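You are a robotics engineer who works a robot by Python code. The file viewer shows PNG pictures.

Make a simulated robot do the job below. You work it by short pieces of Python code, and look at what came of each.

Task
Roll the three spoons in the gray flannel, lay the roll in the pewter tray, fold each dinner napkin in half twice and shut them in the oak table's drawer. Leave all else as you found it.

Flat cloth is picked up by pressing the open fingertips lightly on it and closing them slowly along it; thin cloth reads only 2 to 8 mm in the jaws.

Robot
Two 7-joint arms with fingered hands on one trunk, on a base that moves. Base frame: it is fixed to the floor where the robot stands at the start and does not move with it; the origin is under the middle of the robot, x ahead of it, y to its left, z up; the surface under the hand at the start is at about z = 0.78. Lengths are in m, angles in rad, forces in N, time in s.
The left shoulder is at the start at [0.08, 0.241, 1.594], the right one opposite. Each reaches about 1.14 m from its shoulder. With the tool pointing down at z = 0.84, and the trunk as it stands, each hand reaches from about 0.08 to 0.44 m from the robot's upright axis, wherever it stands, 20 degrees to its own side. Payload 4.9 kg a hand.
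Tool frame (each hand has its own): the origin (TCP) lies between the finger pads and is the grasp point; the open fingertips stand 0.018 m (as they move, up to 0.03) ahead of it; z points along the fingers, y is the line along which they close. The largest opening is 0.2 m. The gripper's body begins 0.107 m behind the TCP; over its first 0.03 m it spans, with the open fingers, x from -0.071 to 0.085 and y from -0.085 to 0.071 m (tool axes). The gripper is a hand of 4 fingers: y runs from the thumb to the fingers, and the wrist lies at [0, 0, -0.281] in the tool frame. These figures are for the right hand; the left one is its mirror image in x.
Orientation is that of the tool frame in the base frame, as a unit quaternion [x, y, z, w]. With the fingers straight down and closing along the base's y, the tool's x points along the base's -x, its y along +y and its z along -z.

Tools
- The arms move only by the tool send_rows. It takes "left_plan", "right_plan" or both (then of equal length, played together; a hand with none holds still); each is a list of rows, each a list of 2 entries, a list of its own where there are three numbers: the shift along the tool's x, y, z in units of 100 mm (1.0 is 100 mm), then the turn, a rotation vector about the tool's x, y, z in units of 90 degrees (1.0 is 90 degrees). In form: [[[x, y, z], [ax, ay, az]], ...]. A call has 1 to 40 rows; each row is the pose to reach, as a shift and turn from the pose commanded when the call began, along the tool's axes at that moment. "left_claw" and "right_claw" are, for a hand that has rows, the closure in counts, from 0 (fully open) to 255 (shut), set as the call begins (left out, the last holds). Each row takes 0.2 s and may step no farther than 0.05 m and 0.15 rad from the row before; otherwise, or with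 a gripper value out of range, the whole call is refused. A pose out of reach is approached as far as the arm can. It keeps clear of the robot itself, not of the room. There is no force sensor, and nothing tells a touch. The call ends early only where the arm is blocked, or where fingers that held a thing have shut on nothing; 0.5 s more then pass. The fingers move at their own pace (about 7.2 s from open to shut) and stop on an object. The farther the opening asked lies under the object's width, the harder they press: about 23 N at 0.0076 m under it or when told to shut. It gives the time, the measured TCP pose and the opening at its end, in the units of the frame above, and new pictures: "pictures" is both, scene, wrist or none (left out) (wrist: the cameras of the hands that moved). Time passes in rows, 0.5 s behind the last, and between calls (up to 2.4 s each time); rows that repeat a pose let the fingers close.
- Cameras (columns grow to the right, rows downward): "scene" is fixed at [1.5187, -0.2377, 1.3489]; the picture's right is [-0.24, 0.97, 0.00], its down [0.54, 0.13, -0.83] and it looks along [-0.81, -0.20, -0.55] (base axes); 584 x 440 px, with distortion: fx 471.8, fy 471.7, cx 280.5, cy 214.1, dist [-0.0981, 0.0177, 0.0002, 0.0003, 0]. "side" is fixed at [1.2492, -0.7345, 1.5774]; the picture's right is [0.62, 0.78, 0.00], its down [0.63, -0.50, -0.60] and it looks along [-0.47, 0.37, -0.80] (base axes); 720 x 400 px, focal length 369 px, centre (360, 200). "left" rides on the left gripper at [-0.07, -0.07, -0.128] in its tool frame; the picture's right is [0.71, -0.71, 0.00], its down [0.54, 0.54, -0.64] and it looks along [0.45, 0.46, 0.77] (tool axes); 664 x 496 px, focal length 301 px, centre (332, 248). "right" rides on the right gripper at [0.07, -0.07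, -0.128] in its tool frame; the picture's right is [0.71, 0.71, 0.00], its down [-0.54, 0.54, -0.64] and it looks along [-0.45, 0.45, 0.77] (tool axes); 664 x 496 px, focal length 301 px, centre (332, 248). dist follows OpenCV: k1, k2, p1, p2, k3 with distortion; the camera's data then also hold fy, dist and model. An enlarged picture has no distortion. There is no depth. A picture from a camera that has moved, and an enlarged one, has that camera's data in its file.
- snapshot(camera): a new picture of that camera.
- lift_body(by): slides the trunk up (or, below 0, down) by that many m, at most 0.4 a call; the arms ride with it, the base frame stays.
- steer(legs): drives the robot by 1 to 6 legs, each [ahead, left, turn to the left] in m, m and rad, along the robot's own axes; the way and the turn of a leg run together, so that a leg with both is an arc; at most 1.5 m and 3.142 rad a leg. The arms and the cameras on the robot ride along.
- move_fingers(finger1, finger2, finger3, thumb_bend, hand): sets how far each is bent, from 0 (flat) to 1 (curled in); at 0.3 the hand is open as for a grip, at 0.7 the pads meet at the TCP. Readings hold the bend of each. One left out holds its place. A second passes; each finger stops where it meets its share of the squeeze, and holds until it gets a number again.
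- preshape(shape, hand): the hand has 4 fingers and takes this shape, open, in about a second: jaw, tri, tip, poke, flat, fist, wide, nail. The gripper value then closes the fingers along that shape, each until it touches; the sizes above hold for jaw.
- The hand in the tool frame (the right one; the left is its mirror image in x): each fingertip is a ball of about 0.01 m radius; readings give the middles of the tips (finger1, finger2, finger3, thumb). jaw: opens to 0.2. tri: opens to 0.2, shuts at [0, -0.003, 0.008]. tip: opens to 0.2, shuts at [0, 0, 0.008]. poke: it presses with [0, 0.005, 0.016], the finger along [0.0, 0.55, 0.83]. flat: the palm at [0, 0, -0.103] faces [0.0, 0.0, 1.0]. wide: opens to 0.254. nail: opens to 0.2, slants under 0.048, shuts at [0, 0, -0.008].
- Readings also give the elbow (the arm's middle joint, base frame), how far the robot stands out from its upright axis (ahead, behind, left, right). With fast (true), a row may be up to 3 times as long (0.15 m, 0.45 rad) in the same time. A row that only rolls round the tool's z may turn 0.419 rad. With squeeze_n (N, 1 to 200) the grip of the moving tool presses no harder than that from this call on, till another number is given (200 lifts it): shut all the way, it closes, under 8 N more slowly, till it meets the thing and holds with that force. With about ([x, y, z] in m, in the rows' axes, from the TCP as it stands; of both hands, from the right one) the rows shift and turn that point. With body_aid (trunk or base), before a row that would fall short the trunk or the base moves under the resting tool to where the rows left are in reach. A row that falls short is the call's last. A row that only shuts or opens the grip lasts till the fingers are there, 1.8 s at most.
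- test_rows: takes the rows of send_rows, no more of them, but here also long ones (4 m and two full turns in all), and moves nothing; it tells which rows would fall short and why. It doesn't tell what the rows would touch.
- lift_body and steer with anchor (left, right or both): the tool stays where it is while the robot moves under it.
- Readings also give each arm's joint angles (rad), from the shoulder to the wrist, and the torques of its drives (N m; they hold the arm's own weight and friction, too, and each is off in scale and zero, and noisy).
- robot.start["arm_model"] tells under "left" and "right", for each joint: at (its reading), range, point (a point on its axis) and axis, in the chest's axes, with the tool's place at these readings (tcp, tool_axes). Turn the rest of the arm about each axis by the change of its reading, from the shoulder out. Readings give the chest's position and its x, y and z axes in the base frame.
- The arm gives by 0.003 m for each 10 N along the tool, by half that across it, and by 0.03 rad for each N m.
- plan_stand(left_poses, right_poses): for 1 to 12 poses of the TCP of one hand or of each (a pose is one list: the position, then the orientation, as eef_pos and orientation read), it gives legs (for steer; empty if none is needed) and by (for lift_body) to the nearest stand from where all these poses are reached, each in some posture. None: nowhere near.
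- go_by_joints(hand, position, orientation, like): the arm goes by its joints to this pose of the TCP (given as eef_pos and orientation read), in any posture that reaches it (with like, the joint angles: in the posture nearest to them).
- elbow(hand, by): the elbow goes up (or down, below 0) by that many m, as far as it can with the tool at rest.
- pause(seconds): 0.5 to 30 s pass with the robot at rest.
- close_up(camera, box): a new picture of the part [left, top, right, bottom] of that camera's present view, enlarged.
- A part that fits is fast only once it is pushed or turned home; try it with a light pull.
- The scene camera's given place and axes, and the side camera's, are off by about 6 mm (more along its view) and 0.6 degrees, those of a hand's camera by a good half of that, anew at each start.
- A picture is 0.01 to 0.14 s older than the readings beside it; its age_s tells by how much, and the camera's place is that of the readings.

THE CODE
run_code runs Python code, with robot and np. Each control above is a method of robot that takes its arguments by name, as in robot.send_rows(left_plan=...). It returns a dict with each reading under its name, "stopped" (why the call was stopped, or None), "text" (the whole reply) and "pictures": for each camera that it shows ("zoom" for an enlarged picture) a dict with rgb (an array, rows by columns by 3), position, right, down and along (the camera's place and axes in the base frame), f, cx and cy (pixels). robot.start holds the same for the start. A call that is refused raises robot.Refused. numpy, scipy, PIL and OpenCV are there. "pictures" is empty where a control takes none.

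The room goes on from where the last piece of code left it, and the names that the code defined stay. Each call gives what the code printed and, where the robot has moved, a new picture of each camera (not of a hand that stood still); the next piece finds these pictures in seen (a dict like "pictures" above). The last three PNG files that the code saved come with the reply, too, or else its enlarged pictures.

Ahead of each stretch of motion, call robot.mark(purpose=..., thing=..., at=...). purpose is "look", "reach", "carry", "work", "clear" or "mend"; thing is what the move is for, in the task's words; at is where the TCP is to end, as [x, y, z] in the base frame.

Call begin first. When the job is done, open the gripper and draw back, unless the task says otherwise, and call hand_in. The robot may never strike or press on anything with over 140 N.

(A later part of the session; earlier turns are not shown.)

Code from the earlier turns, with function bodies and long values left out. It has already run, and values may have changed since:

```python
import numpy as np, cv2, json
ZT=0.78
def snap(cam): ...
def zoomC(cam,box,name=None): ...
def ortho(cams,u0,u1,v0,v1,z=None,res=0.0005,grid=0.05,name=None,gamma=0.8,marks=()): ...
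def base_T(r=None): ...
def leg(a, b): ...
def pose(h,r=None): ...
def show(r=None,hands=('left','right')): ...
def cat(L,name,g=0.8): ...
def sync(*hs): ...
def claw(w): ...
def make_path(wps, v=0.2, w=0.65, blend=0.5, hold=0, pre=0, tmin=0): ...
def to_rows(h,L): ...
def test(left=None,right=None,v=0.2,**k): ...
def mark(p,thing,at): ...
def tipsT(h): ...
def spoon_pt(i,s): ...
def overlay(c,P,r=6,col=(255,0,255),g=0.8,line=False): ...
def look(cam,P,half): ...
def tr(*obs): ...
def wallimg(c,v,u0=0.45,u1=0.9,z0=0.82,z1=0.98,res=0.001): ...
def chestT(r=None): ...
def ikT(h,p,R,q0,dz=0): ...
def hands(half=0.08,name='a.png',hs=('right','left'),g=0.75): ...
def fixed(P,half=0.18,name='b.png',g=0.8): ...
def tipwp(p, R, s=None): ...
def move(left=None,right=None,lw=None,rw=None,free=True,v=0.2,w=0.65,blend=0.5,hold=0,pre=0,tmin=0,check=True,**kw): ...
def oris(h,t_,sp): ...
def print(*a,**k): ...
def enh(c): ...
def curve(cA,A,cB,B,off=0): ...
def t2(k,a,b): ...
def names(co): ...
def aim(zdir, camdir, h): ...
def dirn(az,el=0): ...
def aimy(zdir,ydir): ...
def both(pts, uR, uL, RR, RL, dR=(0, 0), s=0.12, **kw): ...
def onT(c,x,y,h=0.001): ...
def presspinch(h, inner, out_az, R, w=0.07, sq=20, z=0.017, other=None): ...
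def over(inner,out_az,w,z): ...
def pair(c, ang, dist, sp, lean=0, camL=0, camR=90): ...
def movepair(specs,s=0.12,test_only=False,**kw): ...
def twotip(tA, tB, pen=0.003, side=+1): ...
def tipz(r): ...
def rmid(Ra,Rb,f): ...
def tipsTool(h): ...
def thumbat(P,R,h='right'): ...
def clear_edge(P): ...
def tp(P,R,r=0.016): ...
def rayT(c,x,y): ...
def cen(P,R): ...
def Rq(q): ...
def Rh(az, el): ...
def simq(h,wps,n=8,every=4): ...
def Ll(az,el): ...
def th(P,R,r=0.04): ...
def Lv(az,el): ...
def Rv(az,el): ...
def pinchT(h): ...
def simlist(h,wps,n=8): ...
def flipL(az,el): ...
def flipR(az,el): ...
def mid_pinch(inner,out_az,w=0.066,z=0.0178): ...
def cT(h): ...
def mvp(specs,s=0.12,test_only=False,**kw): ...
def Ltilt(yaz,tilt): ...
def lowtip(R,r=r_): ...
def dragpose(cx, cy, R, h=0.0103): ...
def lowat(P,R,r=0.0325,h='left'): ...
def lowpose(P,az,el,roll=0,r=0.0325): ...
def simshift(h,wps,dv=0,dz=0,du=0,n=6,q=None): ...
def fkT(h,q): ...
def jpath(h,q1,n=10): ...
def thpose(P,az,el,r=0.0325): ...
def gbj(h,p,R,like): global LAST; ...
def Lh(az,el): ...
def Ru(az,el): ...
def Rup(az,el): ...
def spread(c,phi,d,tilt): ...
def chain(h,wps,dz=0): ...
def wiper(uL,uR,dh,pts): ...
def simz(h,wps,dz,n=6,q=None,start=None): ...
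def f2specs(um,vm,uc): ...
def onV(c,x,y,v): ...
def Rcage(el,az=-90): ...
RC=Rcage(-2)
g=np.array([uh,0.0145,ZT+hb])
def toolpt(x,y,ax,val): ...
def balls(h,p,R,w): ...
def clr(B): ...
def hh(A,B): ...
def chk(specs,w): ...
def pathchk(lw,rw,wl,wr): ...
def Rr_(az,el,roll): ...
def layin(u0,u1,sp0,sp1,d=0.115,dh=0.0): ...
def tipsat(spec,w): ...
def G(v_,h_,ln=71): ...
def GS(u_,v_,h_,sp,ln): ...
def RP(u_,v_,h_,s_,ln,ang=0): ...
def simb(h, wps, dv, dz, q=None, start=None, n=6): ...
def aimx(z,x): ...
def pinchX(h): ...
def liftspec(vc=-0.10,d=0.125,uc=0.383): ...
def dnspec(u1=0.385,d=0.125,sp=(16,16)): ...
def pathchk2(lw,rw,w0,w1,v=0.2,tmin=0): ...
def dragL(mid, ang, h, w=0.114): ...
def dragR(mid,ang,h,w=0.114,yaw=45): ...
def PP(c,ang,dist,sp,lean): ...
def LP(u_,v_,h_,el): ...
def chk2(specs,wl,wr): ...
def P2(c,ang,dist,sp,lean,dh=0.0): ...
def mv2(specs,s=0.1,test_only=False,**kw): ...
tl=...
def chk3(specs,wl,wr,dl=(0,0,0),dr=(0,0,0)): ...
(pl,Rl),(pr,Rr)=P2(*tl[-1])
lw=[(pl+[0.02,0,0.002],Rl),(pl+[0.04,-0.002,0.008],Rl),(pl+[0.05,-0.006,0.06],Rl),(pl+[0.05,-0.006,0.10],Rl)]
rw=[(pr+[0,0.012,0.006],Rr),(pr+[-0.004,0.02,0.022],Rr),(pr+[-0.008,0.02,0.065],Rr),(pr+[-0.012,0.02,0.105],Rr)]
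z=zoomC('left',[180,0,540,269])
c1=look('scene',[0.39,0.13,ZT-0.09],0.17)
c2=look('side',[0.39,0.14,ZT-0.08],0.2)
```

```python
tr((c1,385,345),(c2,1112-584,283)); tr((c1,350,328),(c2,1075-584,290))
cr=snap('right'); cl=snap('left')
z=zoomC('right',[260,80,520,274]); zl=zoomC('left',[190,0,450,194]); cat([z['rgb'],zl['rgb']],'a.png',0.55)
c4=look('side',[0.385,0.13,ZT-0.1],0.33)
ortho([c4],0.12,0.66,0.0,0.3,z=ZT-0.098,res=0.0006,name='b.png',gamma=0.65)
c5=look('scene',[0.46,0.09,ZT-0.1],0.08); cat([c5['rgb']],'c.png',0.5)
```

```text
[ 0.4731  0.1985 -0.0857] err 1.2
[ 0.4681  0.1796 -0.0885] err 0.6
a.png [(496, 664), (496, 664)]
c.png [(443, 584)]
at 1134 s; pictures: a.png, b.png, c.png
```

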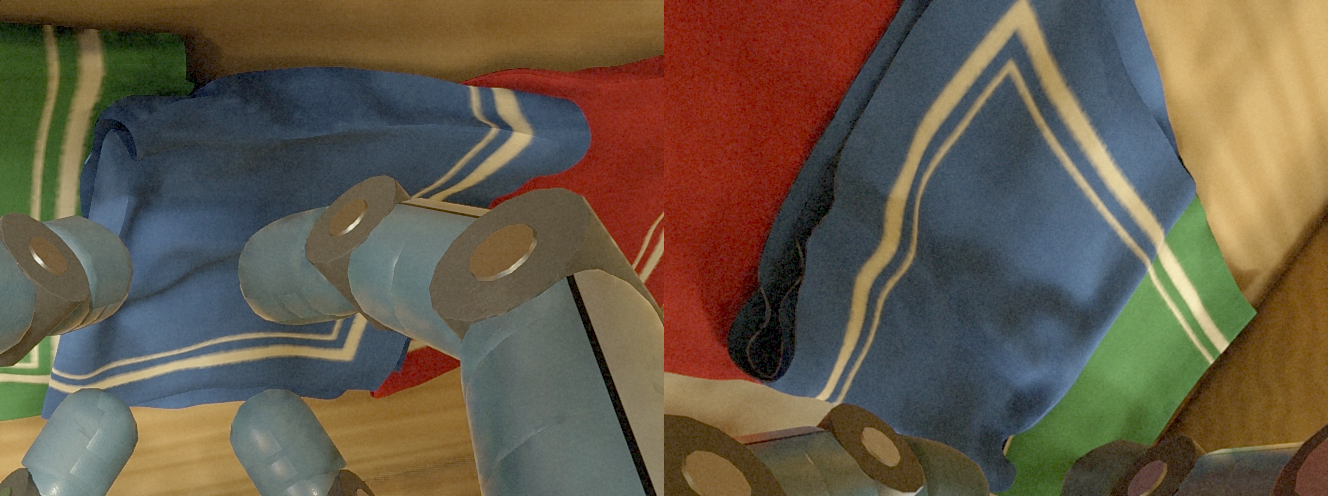

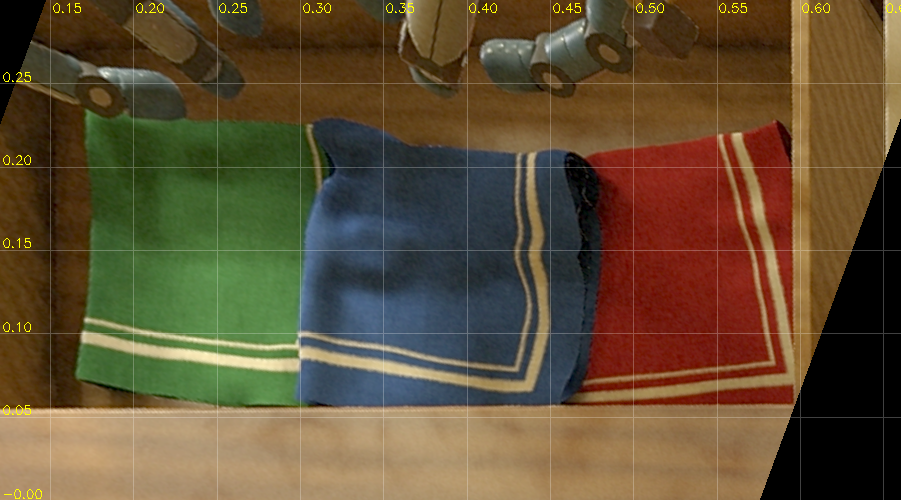

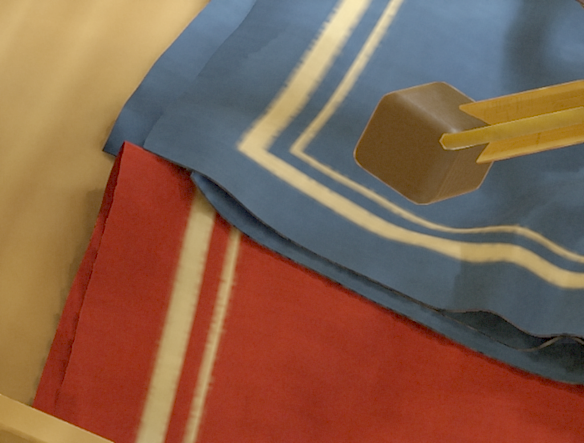

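```python
print(g, np.round(RC,2))
def barwp(vb,el,back=0.0,az=-90,deep=0.0115):
    R=Rcage(el,az); return (np.array([0.388,vb,ZT-0.079])+R[:,2]*(deep-back),R)
pr,Rr=pose('right')
for bv,dz,e0,e1 in ((0.88,0,-28,-12),(0.88,-0.06,-28,-12),(0.90,0,-25,-12),(0.90,-0.08,-22,-10),(0.86,0,-35,-12)):
    dv=bv-0.776
    wps=[barwp(0.349,e0,0.05),barwp(0.349,e0),barwp(0.19,(e0+e1)/2),barwp(0.022,e1)]
    o,e=simb('right',wps,dv,dz,start=(pr+[0,dv,0.04],Rr)); print(bv,dz,e0,e1,e); print(o)
    B=balls('right',*wps[0],0.042); print('column',np.round((np.hypot(B[:,0]-0.36,B[:,1]-bv)-B[:,3]-0.16).min(),3))
    print({k:round(v*1000) for k,v in clr(balls('right',*wps[1],0.042)).items() if v<0.03},{k:round(v*1000) for k,v in clr(balls('right',*wps[-1],0.042)).items() if k=='top'})
```

```text
[0.392      0.0145     0.70019145] [[ 0.71  0.71  0.  ]
 [ 0.02 -0.02 -1.  ]
 [-0.71  0.71 -0.03]]
0.88 0 -28 -12 0.0004
[[ 1.19  0.44 -2.53  1.91 -0.83 -1.39  0.72 -0.01  0.62  0.9 ]
 [ 1.18  0.4  -2.42  1.81 -0.82 -1.27  0.7   0.    0.62  0.9 ]
 [ 0.96  0.11 -1.72  1.49 -1.06 -0.77  0.56  0.11  0.64  0.87]
 [ 0.14  0.56 -1.26  0.92 -1.07 -0.81  1.13  0.13  0.45  0.95]]
column 0.034
{'front': -4, 'bar': -7} {'top': 11}
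0.88 -0.06 -28 -12 0.0002
[[ 1.05  0.5  -2.43  2.06 -0.75 -1.53  0.66 -0.02  0.58  0.85]
 [ 1.04  0.48 -2.33  1.96 -0.73 -1.41  0.65 -0.02  0.58  0.85]
 [ 0.8   0.39 -1.83  1.65 -0.81 -1.07  0.62  0.04  0.56  0.84]
 [ 0.29  0.6  -1.41  1.15 -0.89 -0.9   0.95  0.09  0.44  0.89]]
column 0.034
{'front': -4, 'bar': -7} {'top': 11}
0.9 0 -25 -12 0.0004
[[ 1.2   0.42 -2.5   1.86 -0.89 -1.34  0.74 -0.01  0.62  0.9 ]
 [ 1.19  0.38 -2.39  1.76 -0.88 -1.21  0.72  0.01  0.62  0.89]
 [ 0.69  0.14 -1.46  1.43 -1.09 -0.77  0.62  0.11  0.62  0.88]
 [ 0.08  0.61 -1.24  0.83 -1.07 -0.79  1.19  0.14  0.43  0.96]]
column 0.047
{'front': -3, 'bar': -5} {'top': 11}
0.9 -0.08 -22 -10 0.0003
[[ 1.03  0.5  -2.41  2.03 -0.85 -1.5   0.69 -0.02  0.58  0.83]
 [ 1.02  0.48 -2.3   1.93 -0.82 -1.39  0.68 -0.01  0.57  0.83]
 [ 0.74  0.41 -1.78  1.63 -0.87 -1.06  0.66  0.04  0.54  0.83]
 [ 0.26  0.65 -1.41  1.12 -0.89 -0.9   0.98  0.09  0.42  0.89]]
column 0.04
{'front': -2, 'bar': -4} {'top': 11}
0.86 0 -35 -12 0.0004
[[ 1.15  0.46 -2.49  1.99 -0.68 -1.46  0.65 -0.02  0.61  0.9 ]
 [ 1.14  0.43 -2.4   1.88 -0.66 -1.35  0.64 -0.01  0.61  0.9 ]
 [ 0.95  0.24 -1.87  1.56 -0.89 -0.94  0.58  0.07  0.61  0.88]
 [ 0.2   0.53 -1.31  1.   -1.07 -0.84  1.09  0.12  0.46  0.94]]
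column 0.035
{'front': -5, 'bar': -10} {'top': 11}
at 1134 s; pictures: none, as the robot has not moved
```

```python
pl,Rl=pose('left'); pr,Rr=pose('right')
Rm=rmid(Rr,Rcage(-25),0.35)
lw=[(np.array([0.56,0.20,ZT+0.16]),Rl)]; rw=[(np.array([0.345,0.225,ZT+0.05]),Rm)]
m=pathchk2(lw,rw,0.04,0.042); t_=test(left=lw,right=rw); assert m>0.03 and 'every row is in reach' in t_['text']
B=balls('right',*rw[0],0.042); print('low',(B[:,2]-B[:,3]).min(),'column',np.round((np.hypot(B[:,0]-0.36,B[:,1]-0.776)-B[:,3]-0.16).min(),3))
mark('reach',"the oak table's drawer: its bar",barwp(0.349,-25)[0])
r=move(left=lw,right=rw,lw=0.06,rw=0.042,v=0.15)
LAST=robot.steer(legs=[leg(base_T(),(0.36,0.89,-np.pi/2))]); sync(); show()
cr=snap('right'); cat([cr['rgb']],'a.png',0.6)
```

```text
N 7 {'R front': (31, 0)}
TEST 7 every row is in reach
left fingertips at the last pose, as now bent (base frame): [[0.956, 0.025, 0.917], [0.948, 0.058, 0.927], [0.925, 0.045, 0.95], [0.933, 0.012, 0.94]]
right fingertips at the last pose, as now bent (base frame): [[0.777, 0.133, 0.814], [0.765, 0.099, 0.837], [0.724, 0.109, 0.83], [0.737, 0.143, 0.807]]
low 0.016914684456720407 column 0.191
rows 8 err mm/deg {'left': ([-1.2, 0.8, -0.1], np.float64(0.0)), 'right': ([0.5, 0.2, -0.5], np.float64(0.3))} w {'left': 0.0614, 'right': 0.0415}
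t 1138.8 stopped None base [ 0.366  0.892 -1.571] chest z 1.3188
left [0.5566 0.3146 0.9391] y [ 0.    0.97 -0.26] z [-0.68 -0.19 -0.71] w 0.0614 jaw q [ 1.06  1.87 -2.29  2.11 -0.28  0.24 -0.41] elb [0.97 0.57 1.43]
right [0.3433 0.3399 0.8287] y [ 0.67 -0.55  0.5 ] z [ 0.18 -0.53 -0.83] w 0.0415 jaw q [ 1.1   0.54 -1.93  2.26  0.13 -1.55  0.24] elb [-0.05  0.68  0.93]
a.png [(496, 664)]
at 1139 s; pictures: scene, right, left, side, a.png
```

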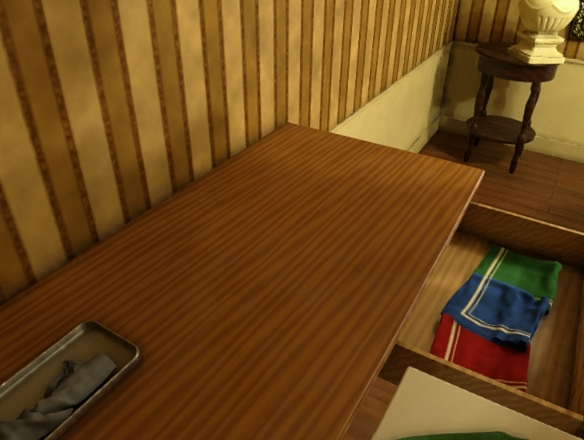

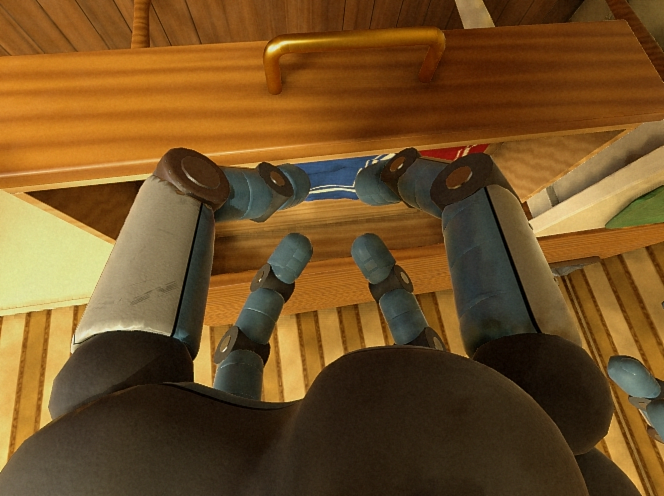

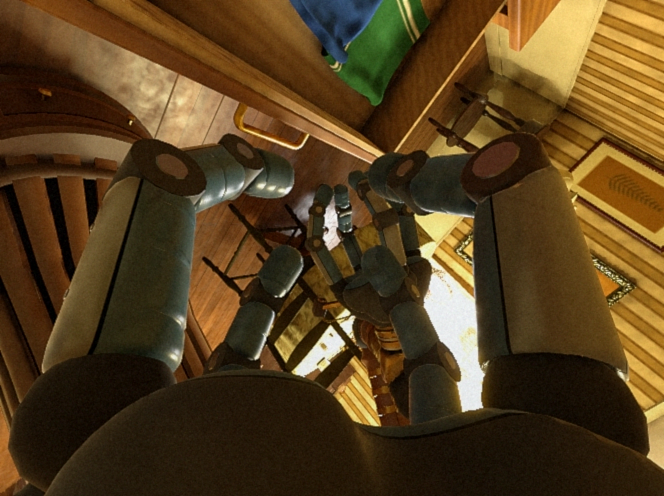

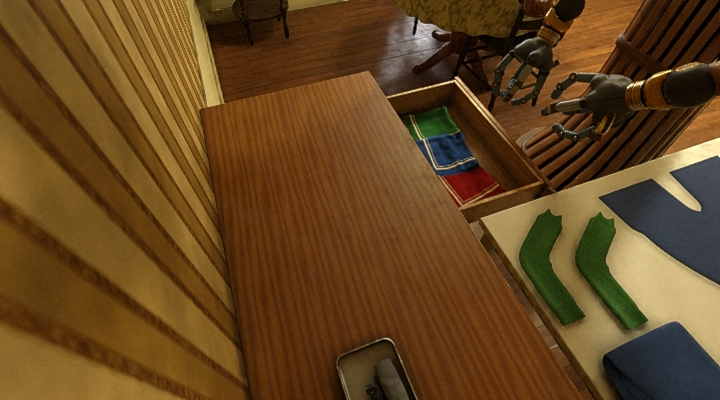

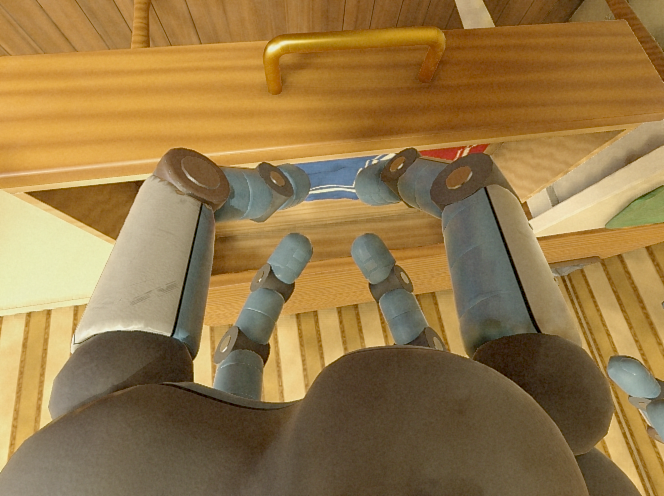

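```python
c3=look('scene',[0.385,0.12,ZT-0.1],0.2); c4=look('side',[0.385,0.13,ZT-0.1],0.3)
cat([c3['rgb'],c4['rgb']],'a.png',0.6)
ortho([c3],0.12,0.6,0.0,0.27,z=ZT-0.100,res=0.0006,name='b.png',gamma=0.6)
print('bar'); onT(cr,355,39,-0.079); onT(cr,272,50,-0.079); onT(cr,438,38,-0.079); print('feet'); onT(cr,275,90,-0.079); onT(cr,425,78,-0.079)
```

```text
a.png [(443, 584), (400, 720)]
bar
[0.3794 0.3479]
[0.3244 0.3437]
[0.4387 0.345 ]
feet
[0.3227 0.3111]
[0.442  0.3115]
at 1139 s; pictures: a.png, b.png
```

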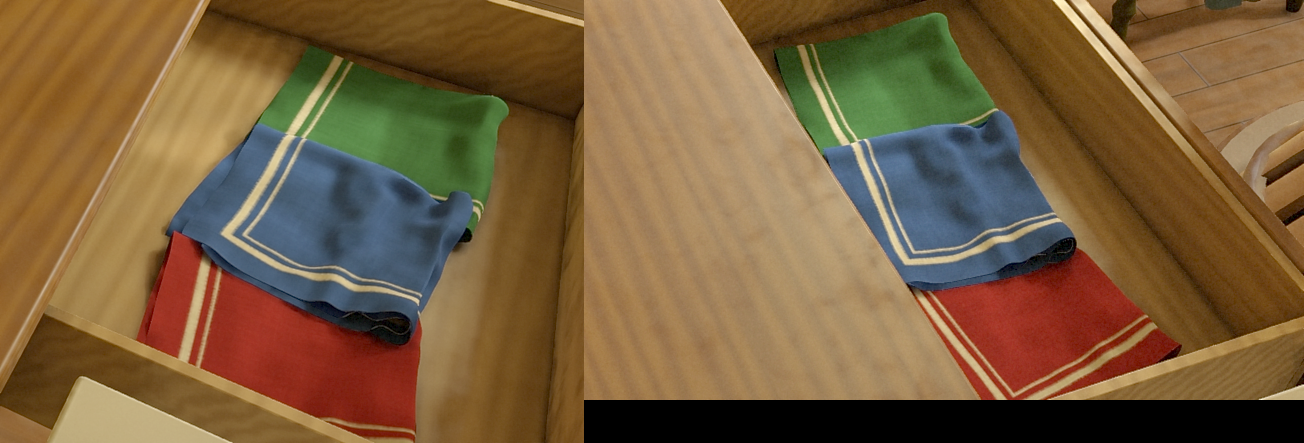

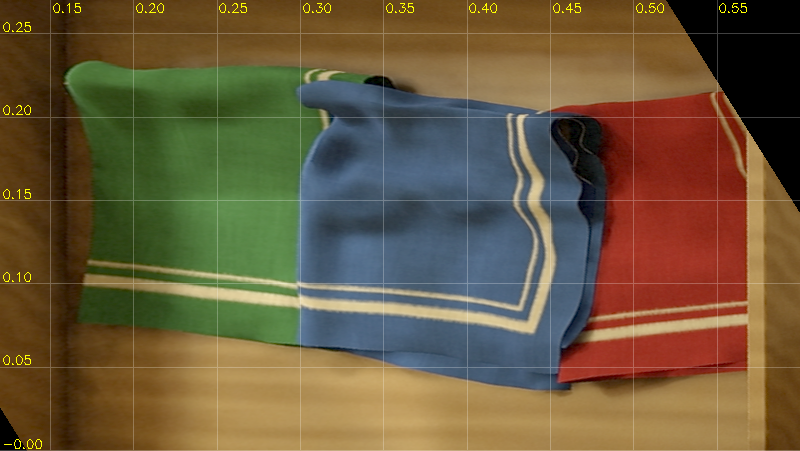

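```python
def facewp(vf,el,gap=0.0,u_=0.383):
    R=Rcage(el); e=np.radians(-el); up=np.array([0,-np.sin(e),np.cos(e)])
    c=np.array([u_,vf+0.010+gap,ZT-0.0645])-up*0.0217; return (c-R[:,2]*0.008,R)
pr,Rr=pose('right')
w0=(np.array([0.365,0.39,ZT+0.01]),rmid(Rr,Rcage(-26),0.5)); w1=facewp(0.3115,-26,0.058); w1=(w1[0]+[0,0,0.008],w1[1]); w2=facewp(0.3115,-25,0.004)
push=[facewp(0.17,-19),facewp(0.02,-12),facewp(-0.0125,-12)]
pathchk(None,[w0,w1,w2],0.06,0.042); t_=test(right=[w0,w1,w2]+push)
path=make_path({'right':[w0,w1,w2]})['right']; print('column',min((np.hypot(B[:,0]-0.366,B[:,1]-0.892)-B[:,3]-0.16).min() for B in [balls('right',*p,0.042) for p in path]))
for p in path: print({k:round(v*1000) for k,v in clr(balls('right',*p,0.042)).items() if v<0.03},end=' ')
print(); print({k:round(v*1000) for k,v in clr(balls('right',*push[-1],0.042)).items() if k=='top'})
```

```text
N 9 {'R front': (0, 8), 'R bar': (-2, 8)}
TEST 17 every row is in reach
right fingertips at the last pose, as now bent (base frame): [[0.739, -0.101, 0.672], [0.736, -0.11, 0.715], [0.694, -0.096, 0.715], [0.697, -0.087, 0.672]]
column 0.04292397502549464
{} {} {} {} {} {'bar': 21} {'front': 27, 'bar': 3} {'front': 8, 'bar': -1} {'front': 0, 'bar': -2} 
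{'top': 12}
at 1139 s; pictures: scene, side
```

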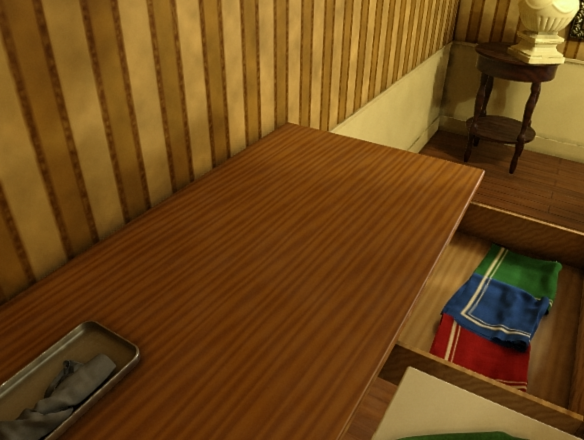

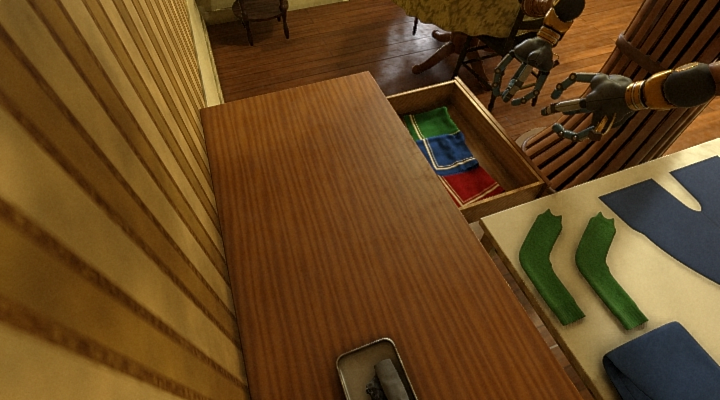

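```python
def facewp(vf,el,gap=0.0,u_=0.383):
    R=Rcage(el); e=np.radians(-el); up=np.array([0,-np.sin(e),np.cos(e)])
    c=np.array([u_,vf+0.010+gap,ZT-0.0605])-up*0.0217; return (c-R[:,2]*0.008,R)
w1=facewp(0.3115,-26,0.058); w1=(w1[0]+[0,0,0.005],w1[1]); w2=facewp(0.3115,-25,0.004)
push=[facewp(0.17,-19),facewp(0.015,-11)]
print({k:round(v*1000) for k,v in clr(balls('right',*facewp(-0.0125,-10),0.042)).items() if k=='top'})
t_=test(right=[w0,w1,w2]+push+[facewp(-0.0125,-10)]); assert 'every row is in reach' in t_['text']
mark('reach',"the oak table's drawer: its bar",w2[0])
r=move(right=[w0,w1,(w2[0],w2[1],0.06)],v=0.15,free=False)
show(); cr=snap('right'); cat([cr['rgb']],'a.png',0.6); print(np.round(np.array(tipsT('right'))-[0,0,ZT],4))
```

```text
{'top': 10}
TEST 17 every row is in reach
right fingertips at the last pose, as now bent (base frame): [[0.738, -0.103, 0.676], [0.736, -0.11, 0.719], [0.694, -0.096, 0.719], [0.696, -0.089, 0.676]]
rows 13 err mm/deg {'right': ([0.5, -0.1, -0.0], np.float64(0.5))} w {'right': 0.0415}
t 1141.9 stopped None base [ 0.367  0.891 -1.572] chest z 1.3189
left [0.5563 0.3143 0.9392] y [ 0.    0.97 -0.26] z [-0.68 -0.19 -0.71] w 0.0614 jaw q [ 1.06  1.87 -2.29  2.11 -0.28  0.24 -0.41] elb [0.97 0.57 1.43]
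right [0.3835 0.3418 0.7024] y [ 0.71 -0.3   0.64] z [ 0.01 -0.9  -0.43] w 0.0415 jaw q [ 0.97  0.5  -2.35  1.81 -0.8  -1.36  0.83] elb [-0.02  0.68  0.91]
a.png [(496, 664)]
[[ 0.4051  0.344  -0.0991]
 [ 0.4048  0.3255 -0.0607]
 [ 0.3615  0.325  -0.0605]
 [ 0.3615  0.3435 -0.1004]]
at 1142 s; pictures: scene, right, side, a.png
```

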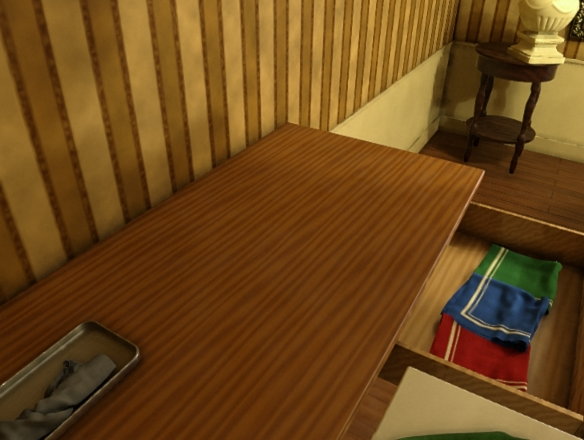

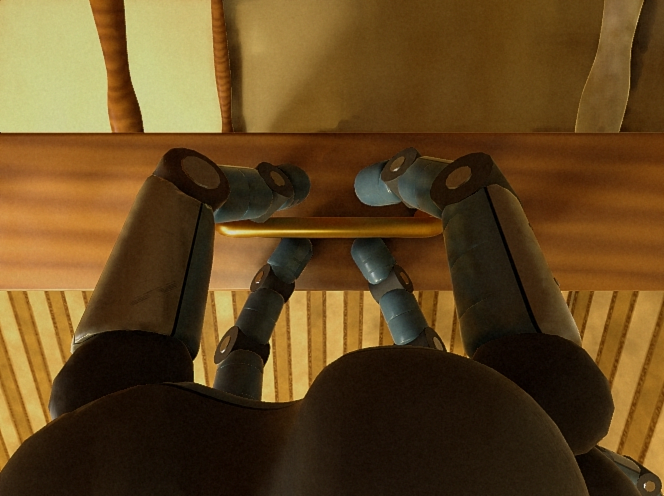

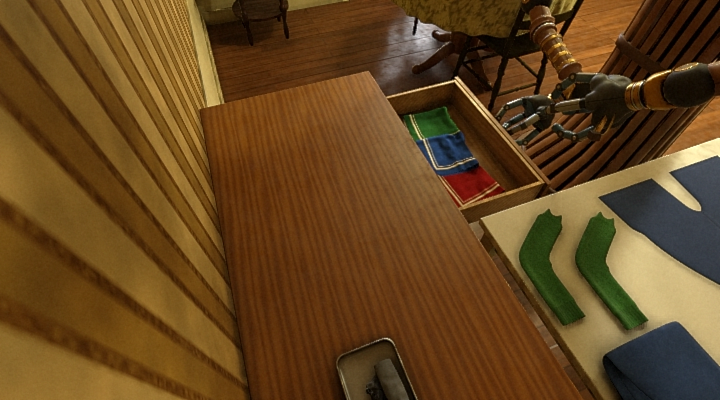

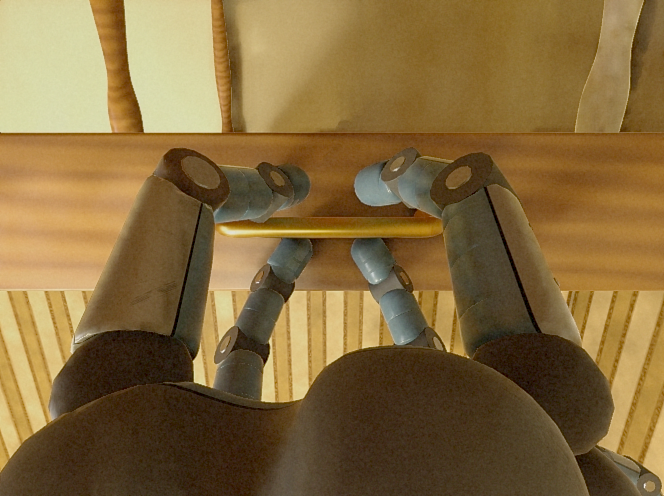

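```python
pe=facewp(-0.0115,-10); p_a=facewp(0.29,-24)
mark('work',"the oak table's drawer: shut it",pe[0])
r=move(right=[(p_a[0],p_a[1],0.05),push[0],push[1],(pe[0],pe[1],0.03)],v=0.1,free=False)
show(); print(np.round(np.array(tipsT('right'))-[0,0,ZT],4)); print(LAST['right_joint torques'])
cr=snap('right'); cl=snap('left'); cat([cr['rgb'],cl['rgb']],'a.png',0.6)
```

```text
rows 24 err mm/deg {'right': ([1.5, 4.2, -1.3], np.float64(0.3))} w {'right': 0.0422}
t 1146.8 stopped None base [ 0.367  0.891 -1.572] chest z 1.3184
left [0.5564 0.3145 0.9393] y [ 0.    0.97 -0.26] z [-0.68 -0.19 -0.71] w 0.0614 jaw q [ 1.06  1.88 -2.28  2.11 -0.28  0.24 -0.41] elb [0.97 0.57 1.43]
right [0.3845 0.0143 0.6974] y [ 0.71 -0.12  0.7 ] z [ 0.01 -0.99 -0.17] w 0.0422 jaw q [ 0.15  0.66 -1.48  0.88 -0.99 -0.9   1.27] elb [0.12 0.53 0.97]
[[ 0.406   0.0105 -0.1039]
 [ 0.4058  0.0027 -0.062 ]
 [ 0.3619  0.0028 -0.0603]
 [ 0.3625  0.0097 -0.105 ]]
[2.91, 44.16, 10.61, 4.75, -1.33, -1.6, -0.08]
a.png [(496, 664), (496, 664)]
at 1147 s; pictures: scene, right, side, a.png
```

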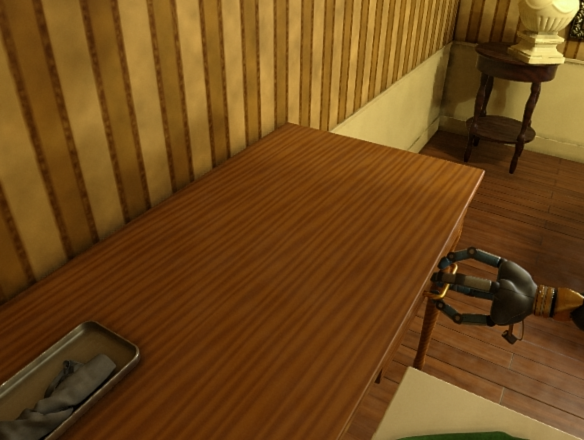

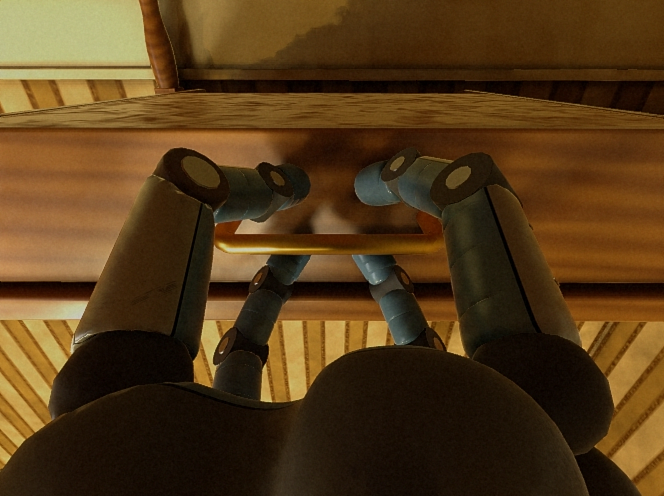

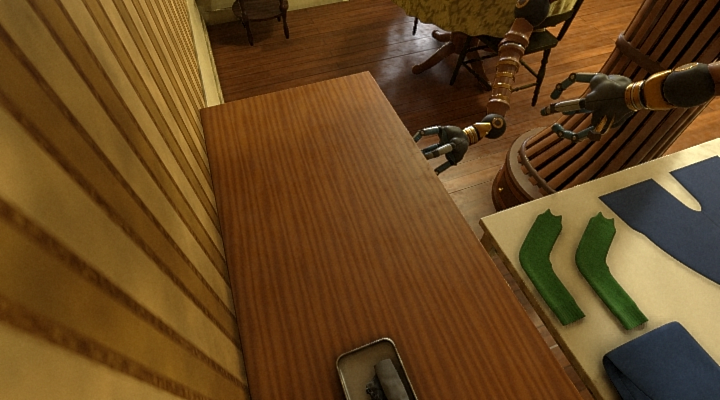

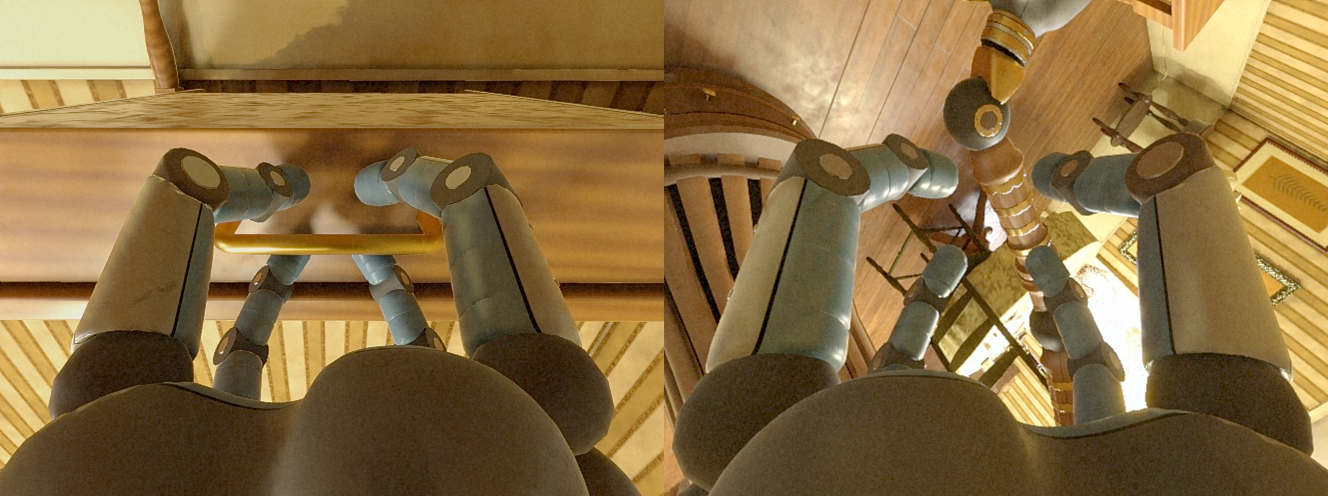

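```python
print('bar before'); onT(cr,330,244,-0.079)
pe2=facewp(-0.0185,-10)
r=move(right=[pe2],v=0.015,hold=1,free=False)
print(np.round(np.array(tipsT('right'))-[0,0,ZT],4)); print(LAST['right_joint torques'])
cr=snap('right'); c1=look('scene',[0.385,0.0,ZT-0.07],0.12); cat([cr['rgb'],c1['rgb']],'a.png',0.6)
```

```text
bar before
[0.3831 0.024 ]
rows 6 err mm/deg {'right': ([1.5, 9.8, -0.2], np.float64(0.8))} w {'right': 0.0425}
[[ 0.4059  0.0087 -0.1028]
 [ 0.4072  0.003  -0.0613]
 [ 0.3617  0.0012 -0.0601]
 [ 0.3624  0.0081 -0.1038]]
[4.81, 51.42, 12.67, 3.02, -1.14, -0.12, -0.09]
a.png [(496, 664), (443, 584)]
at 1148 s; pictures: scene, side, a.png
```

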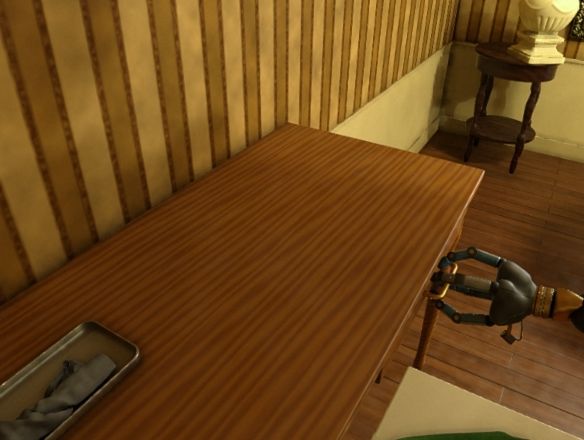

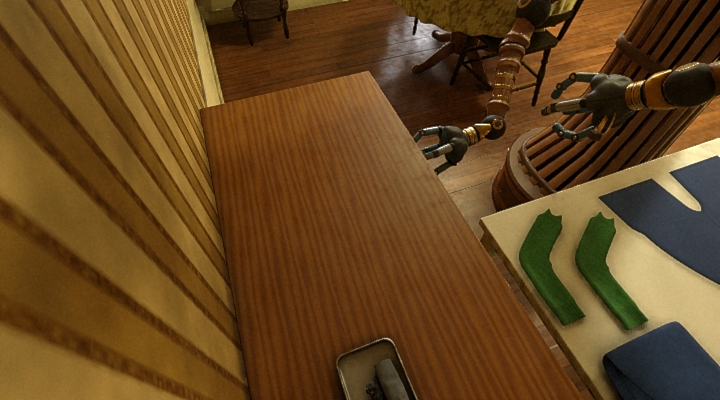

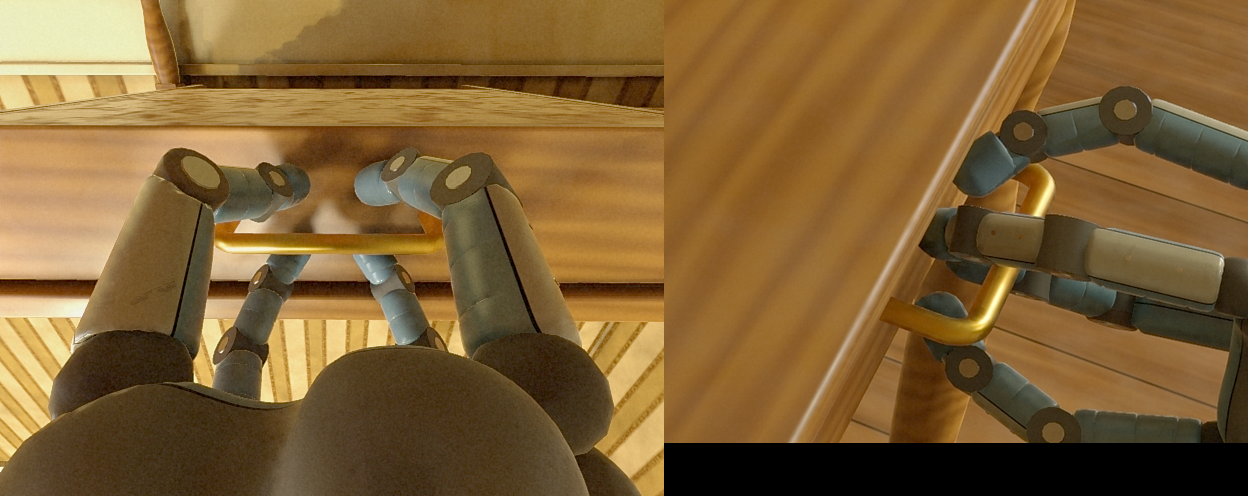

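```python
o1=facewp(-0.009,-10,0.065); o1=(o1[0]+[0,0,0.002],o1[1])
rest=(np.array([0.25,0.29,ZT+0.10]),Rcage(-35,-85))
pl,Rl=pose('left'); restL=(pl+[0.0,0.01,0.02],Rl)
t_=test(right=[o1,rest]); assert 'every row is in reach' in t_['text']
B=balls('right',*rest,0.12); A=balls('left',*restL,0.12); print(hh(A,B),(np.hypot(B[:,0]-0.366,B[:,1]-0.892)-B[:,3]-0.16).min(),(A[:,2]-A[:,3]).min())
mark('clear',"the oak table's drawer",rest[0])
r=move(right=[o1],v=0.08,free=False)
r=move(left=[restL],right=[rest],lw=0.12,rw=0.12,v=0.14,tmin=2.2)
show()
cr=snap('right'); c1=look('scene',[0.385,0.0,ZT-0.07],0.15); cat([cr['rgb'],c1['rgb']],'a.png',0.6)
```

```text
TEST 13 every row is in reach
right fingertips at the last pose, as now bent (base frame): [[0.703, 0.218, 0.856], [0.698, 0.194, 0.892], [0.654, 0.204, 0.892], [0.66, 0.228, 0.856]]
0.16349516189856506 0.18075399399632483 0.11734639704521167
rows 8 err mm/deg {'right': ([0.1, -0.2, -0.2], np.float64(0.2))} w {'right': 0.0412}
rows 14 err mm/deg {'left': ([-0.3, -0.7, -0.0], np.float64(0.2)), 'right': ([-0.4, 0.1, -0.1], np.float64(0.1))} w {'left': 0.1193, 'right': 0.1187}
t 1153.2 stopped None base [ 0.367  0.891 -1.572] chest z 1.3186
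left [0.5559 0.3244 0.9595] y [ 0.    0.97 -0.26] z [-0.68 -0.19 -0.71] w 0.1193 jaw q [ 1.08  1.92 -2.26  2.15 -0.28  0.24 -0.4 ] elb [0.97 0.58 1.44]
right [0.2496 0.2901 0.8791] y [ 0.74 -0.34  0.58] z [ 0.07 -0.82 -0.57] w 0.1187 jaw q [ 1.23  0.8  -2.15  2.34 -0.22 -1.36  0.38] elb [-0.15  0.68  0.99]
a.png [(496, 664), (443, 584)]
at 1153 s; pictures: scene, right, left, side, a.png
```

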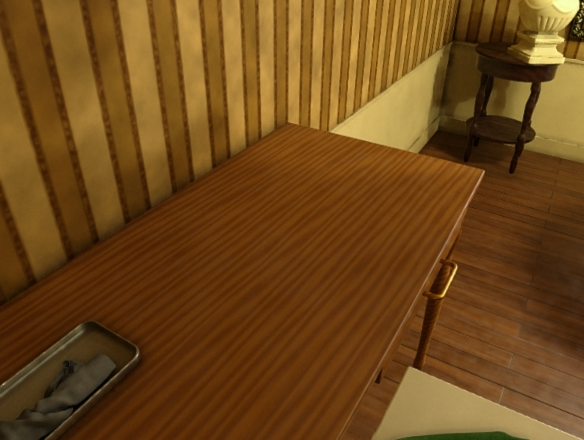

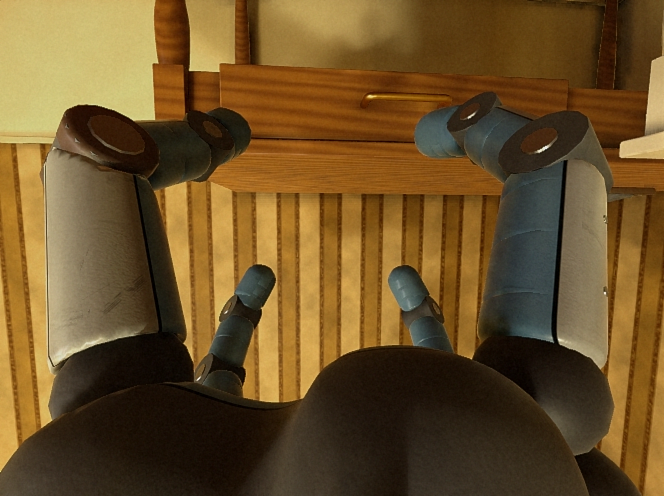

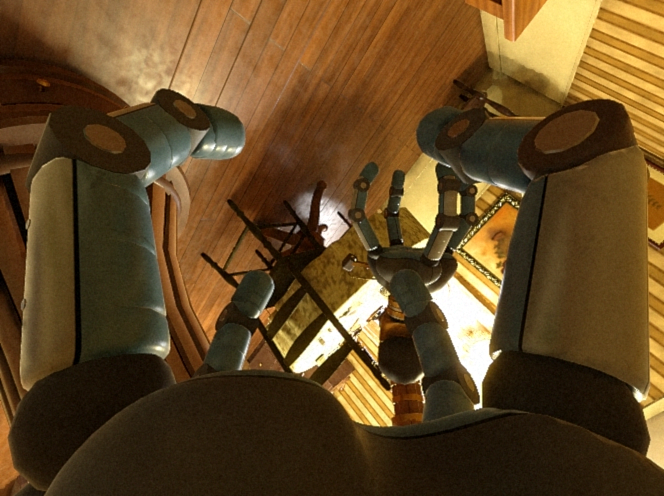

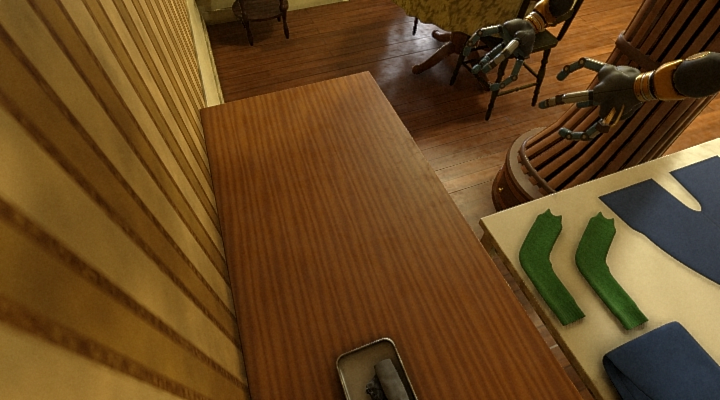

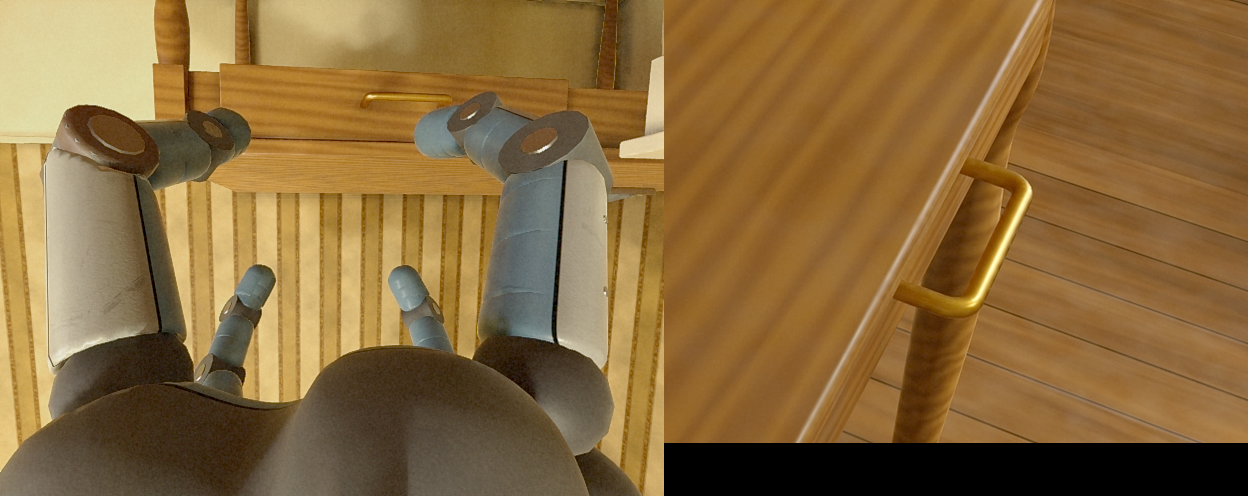

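```python
s0=robot.start['pictures']; sc=snap('scene'); sd=snap('side')
cat([s0['scene']['rgb'],sc['rgb']],'a.png',0.8); cat([s0['side']['rgb'],sd['rgb']],'b.png',0.8)
def barx(im):
    a=im[270:285,435:470].astype(float); y=a[...,1]; j=np.argmax(y,axis=1); return j.tolist()
print(barx(s0['scene']['rgb'])); print(barx(sc['rgb']))
z1=zoomC('scene',[0,300,186,440]); z2=zoomC('side',[310,322,450,400]); cat([z1['rgb'],z2['rgb']],'c.png',0.6)
```

```text
a.png [(440, 584), (440, 584)]
b.png [(400, 720), (400, 720)]
[20, 19, 19, 18, 18, 17, 17, 16, 16, 16, 15, 14, 14, 14, 13]
[20, 19, 19, 18, 18, 17, 17, 16, 16, 16, 15, 14, 14, 14, 13]
c.png [(443, 584), (400, 720)]
at 1153 s; pictures: a.png, b.png, c.png
```

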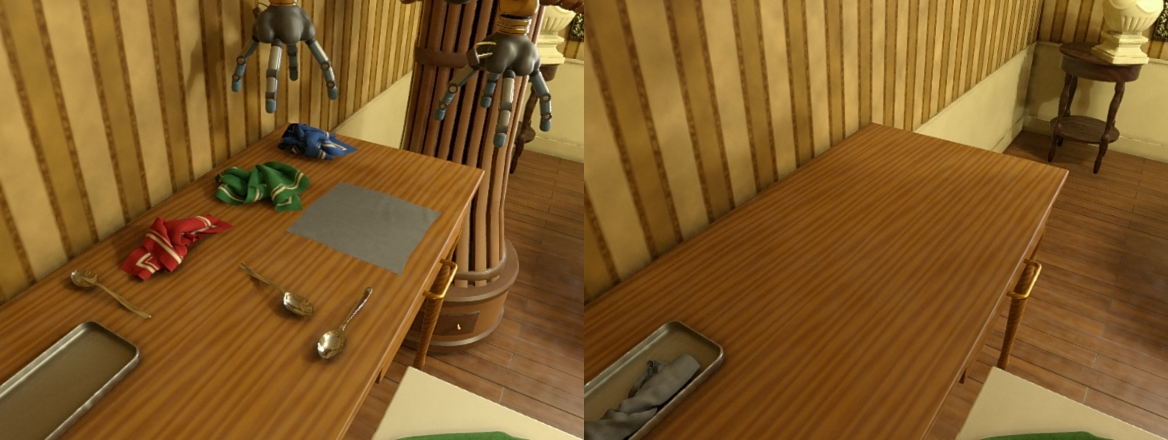

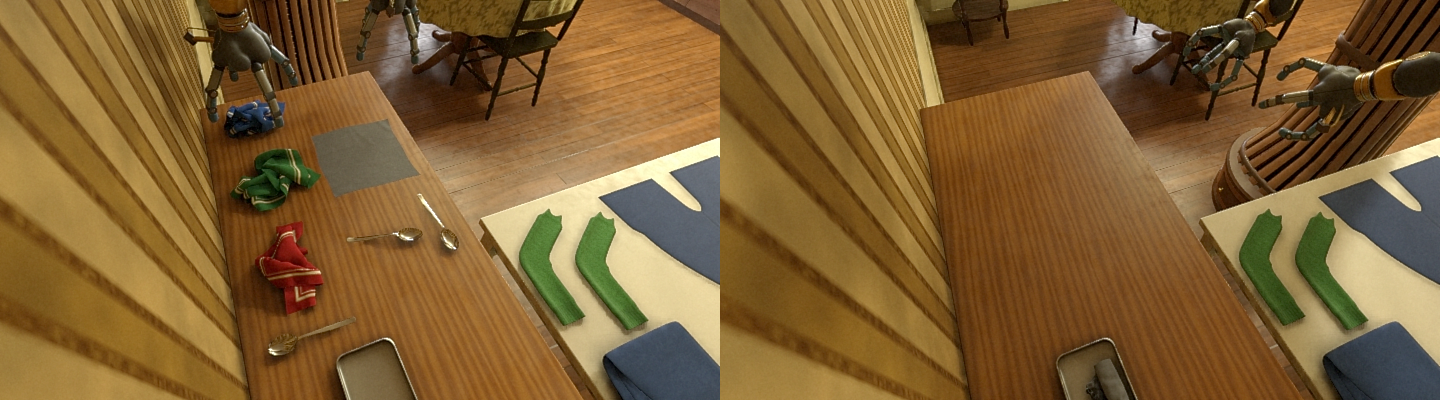

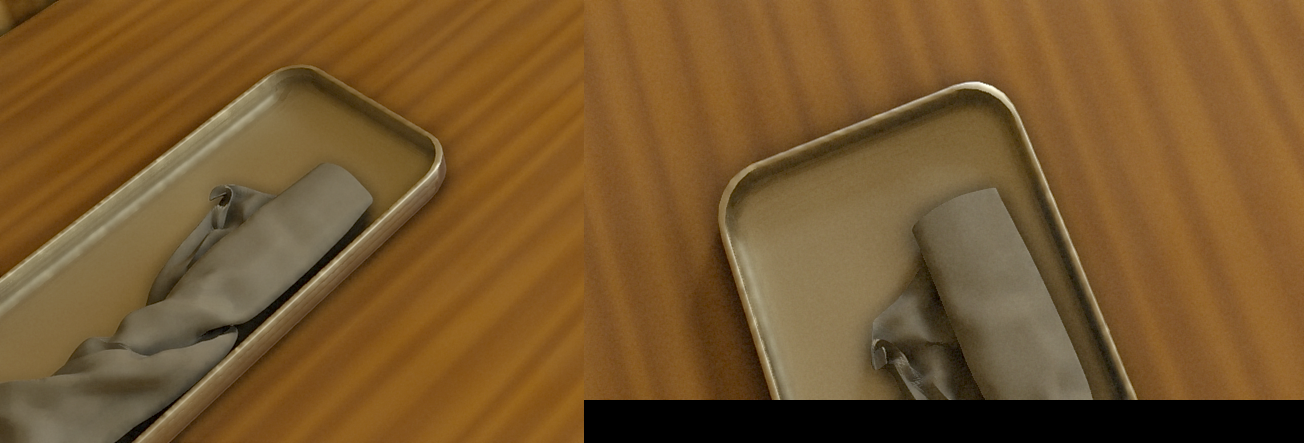

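Request:
hand_in()

```text
Handed in.
```

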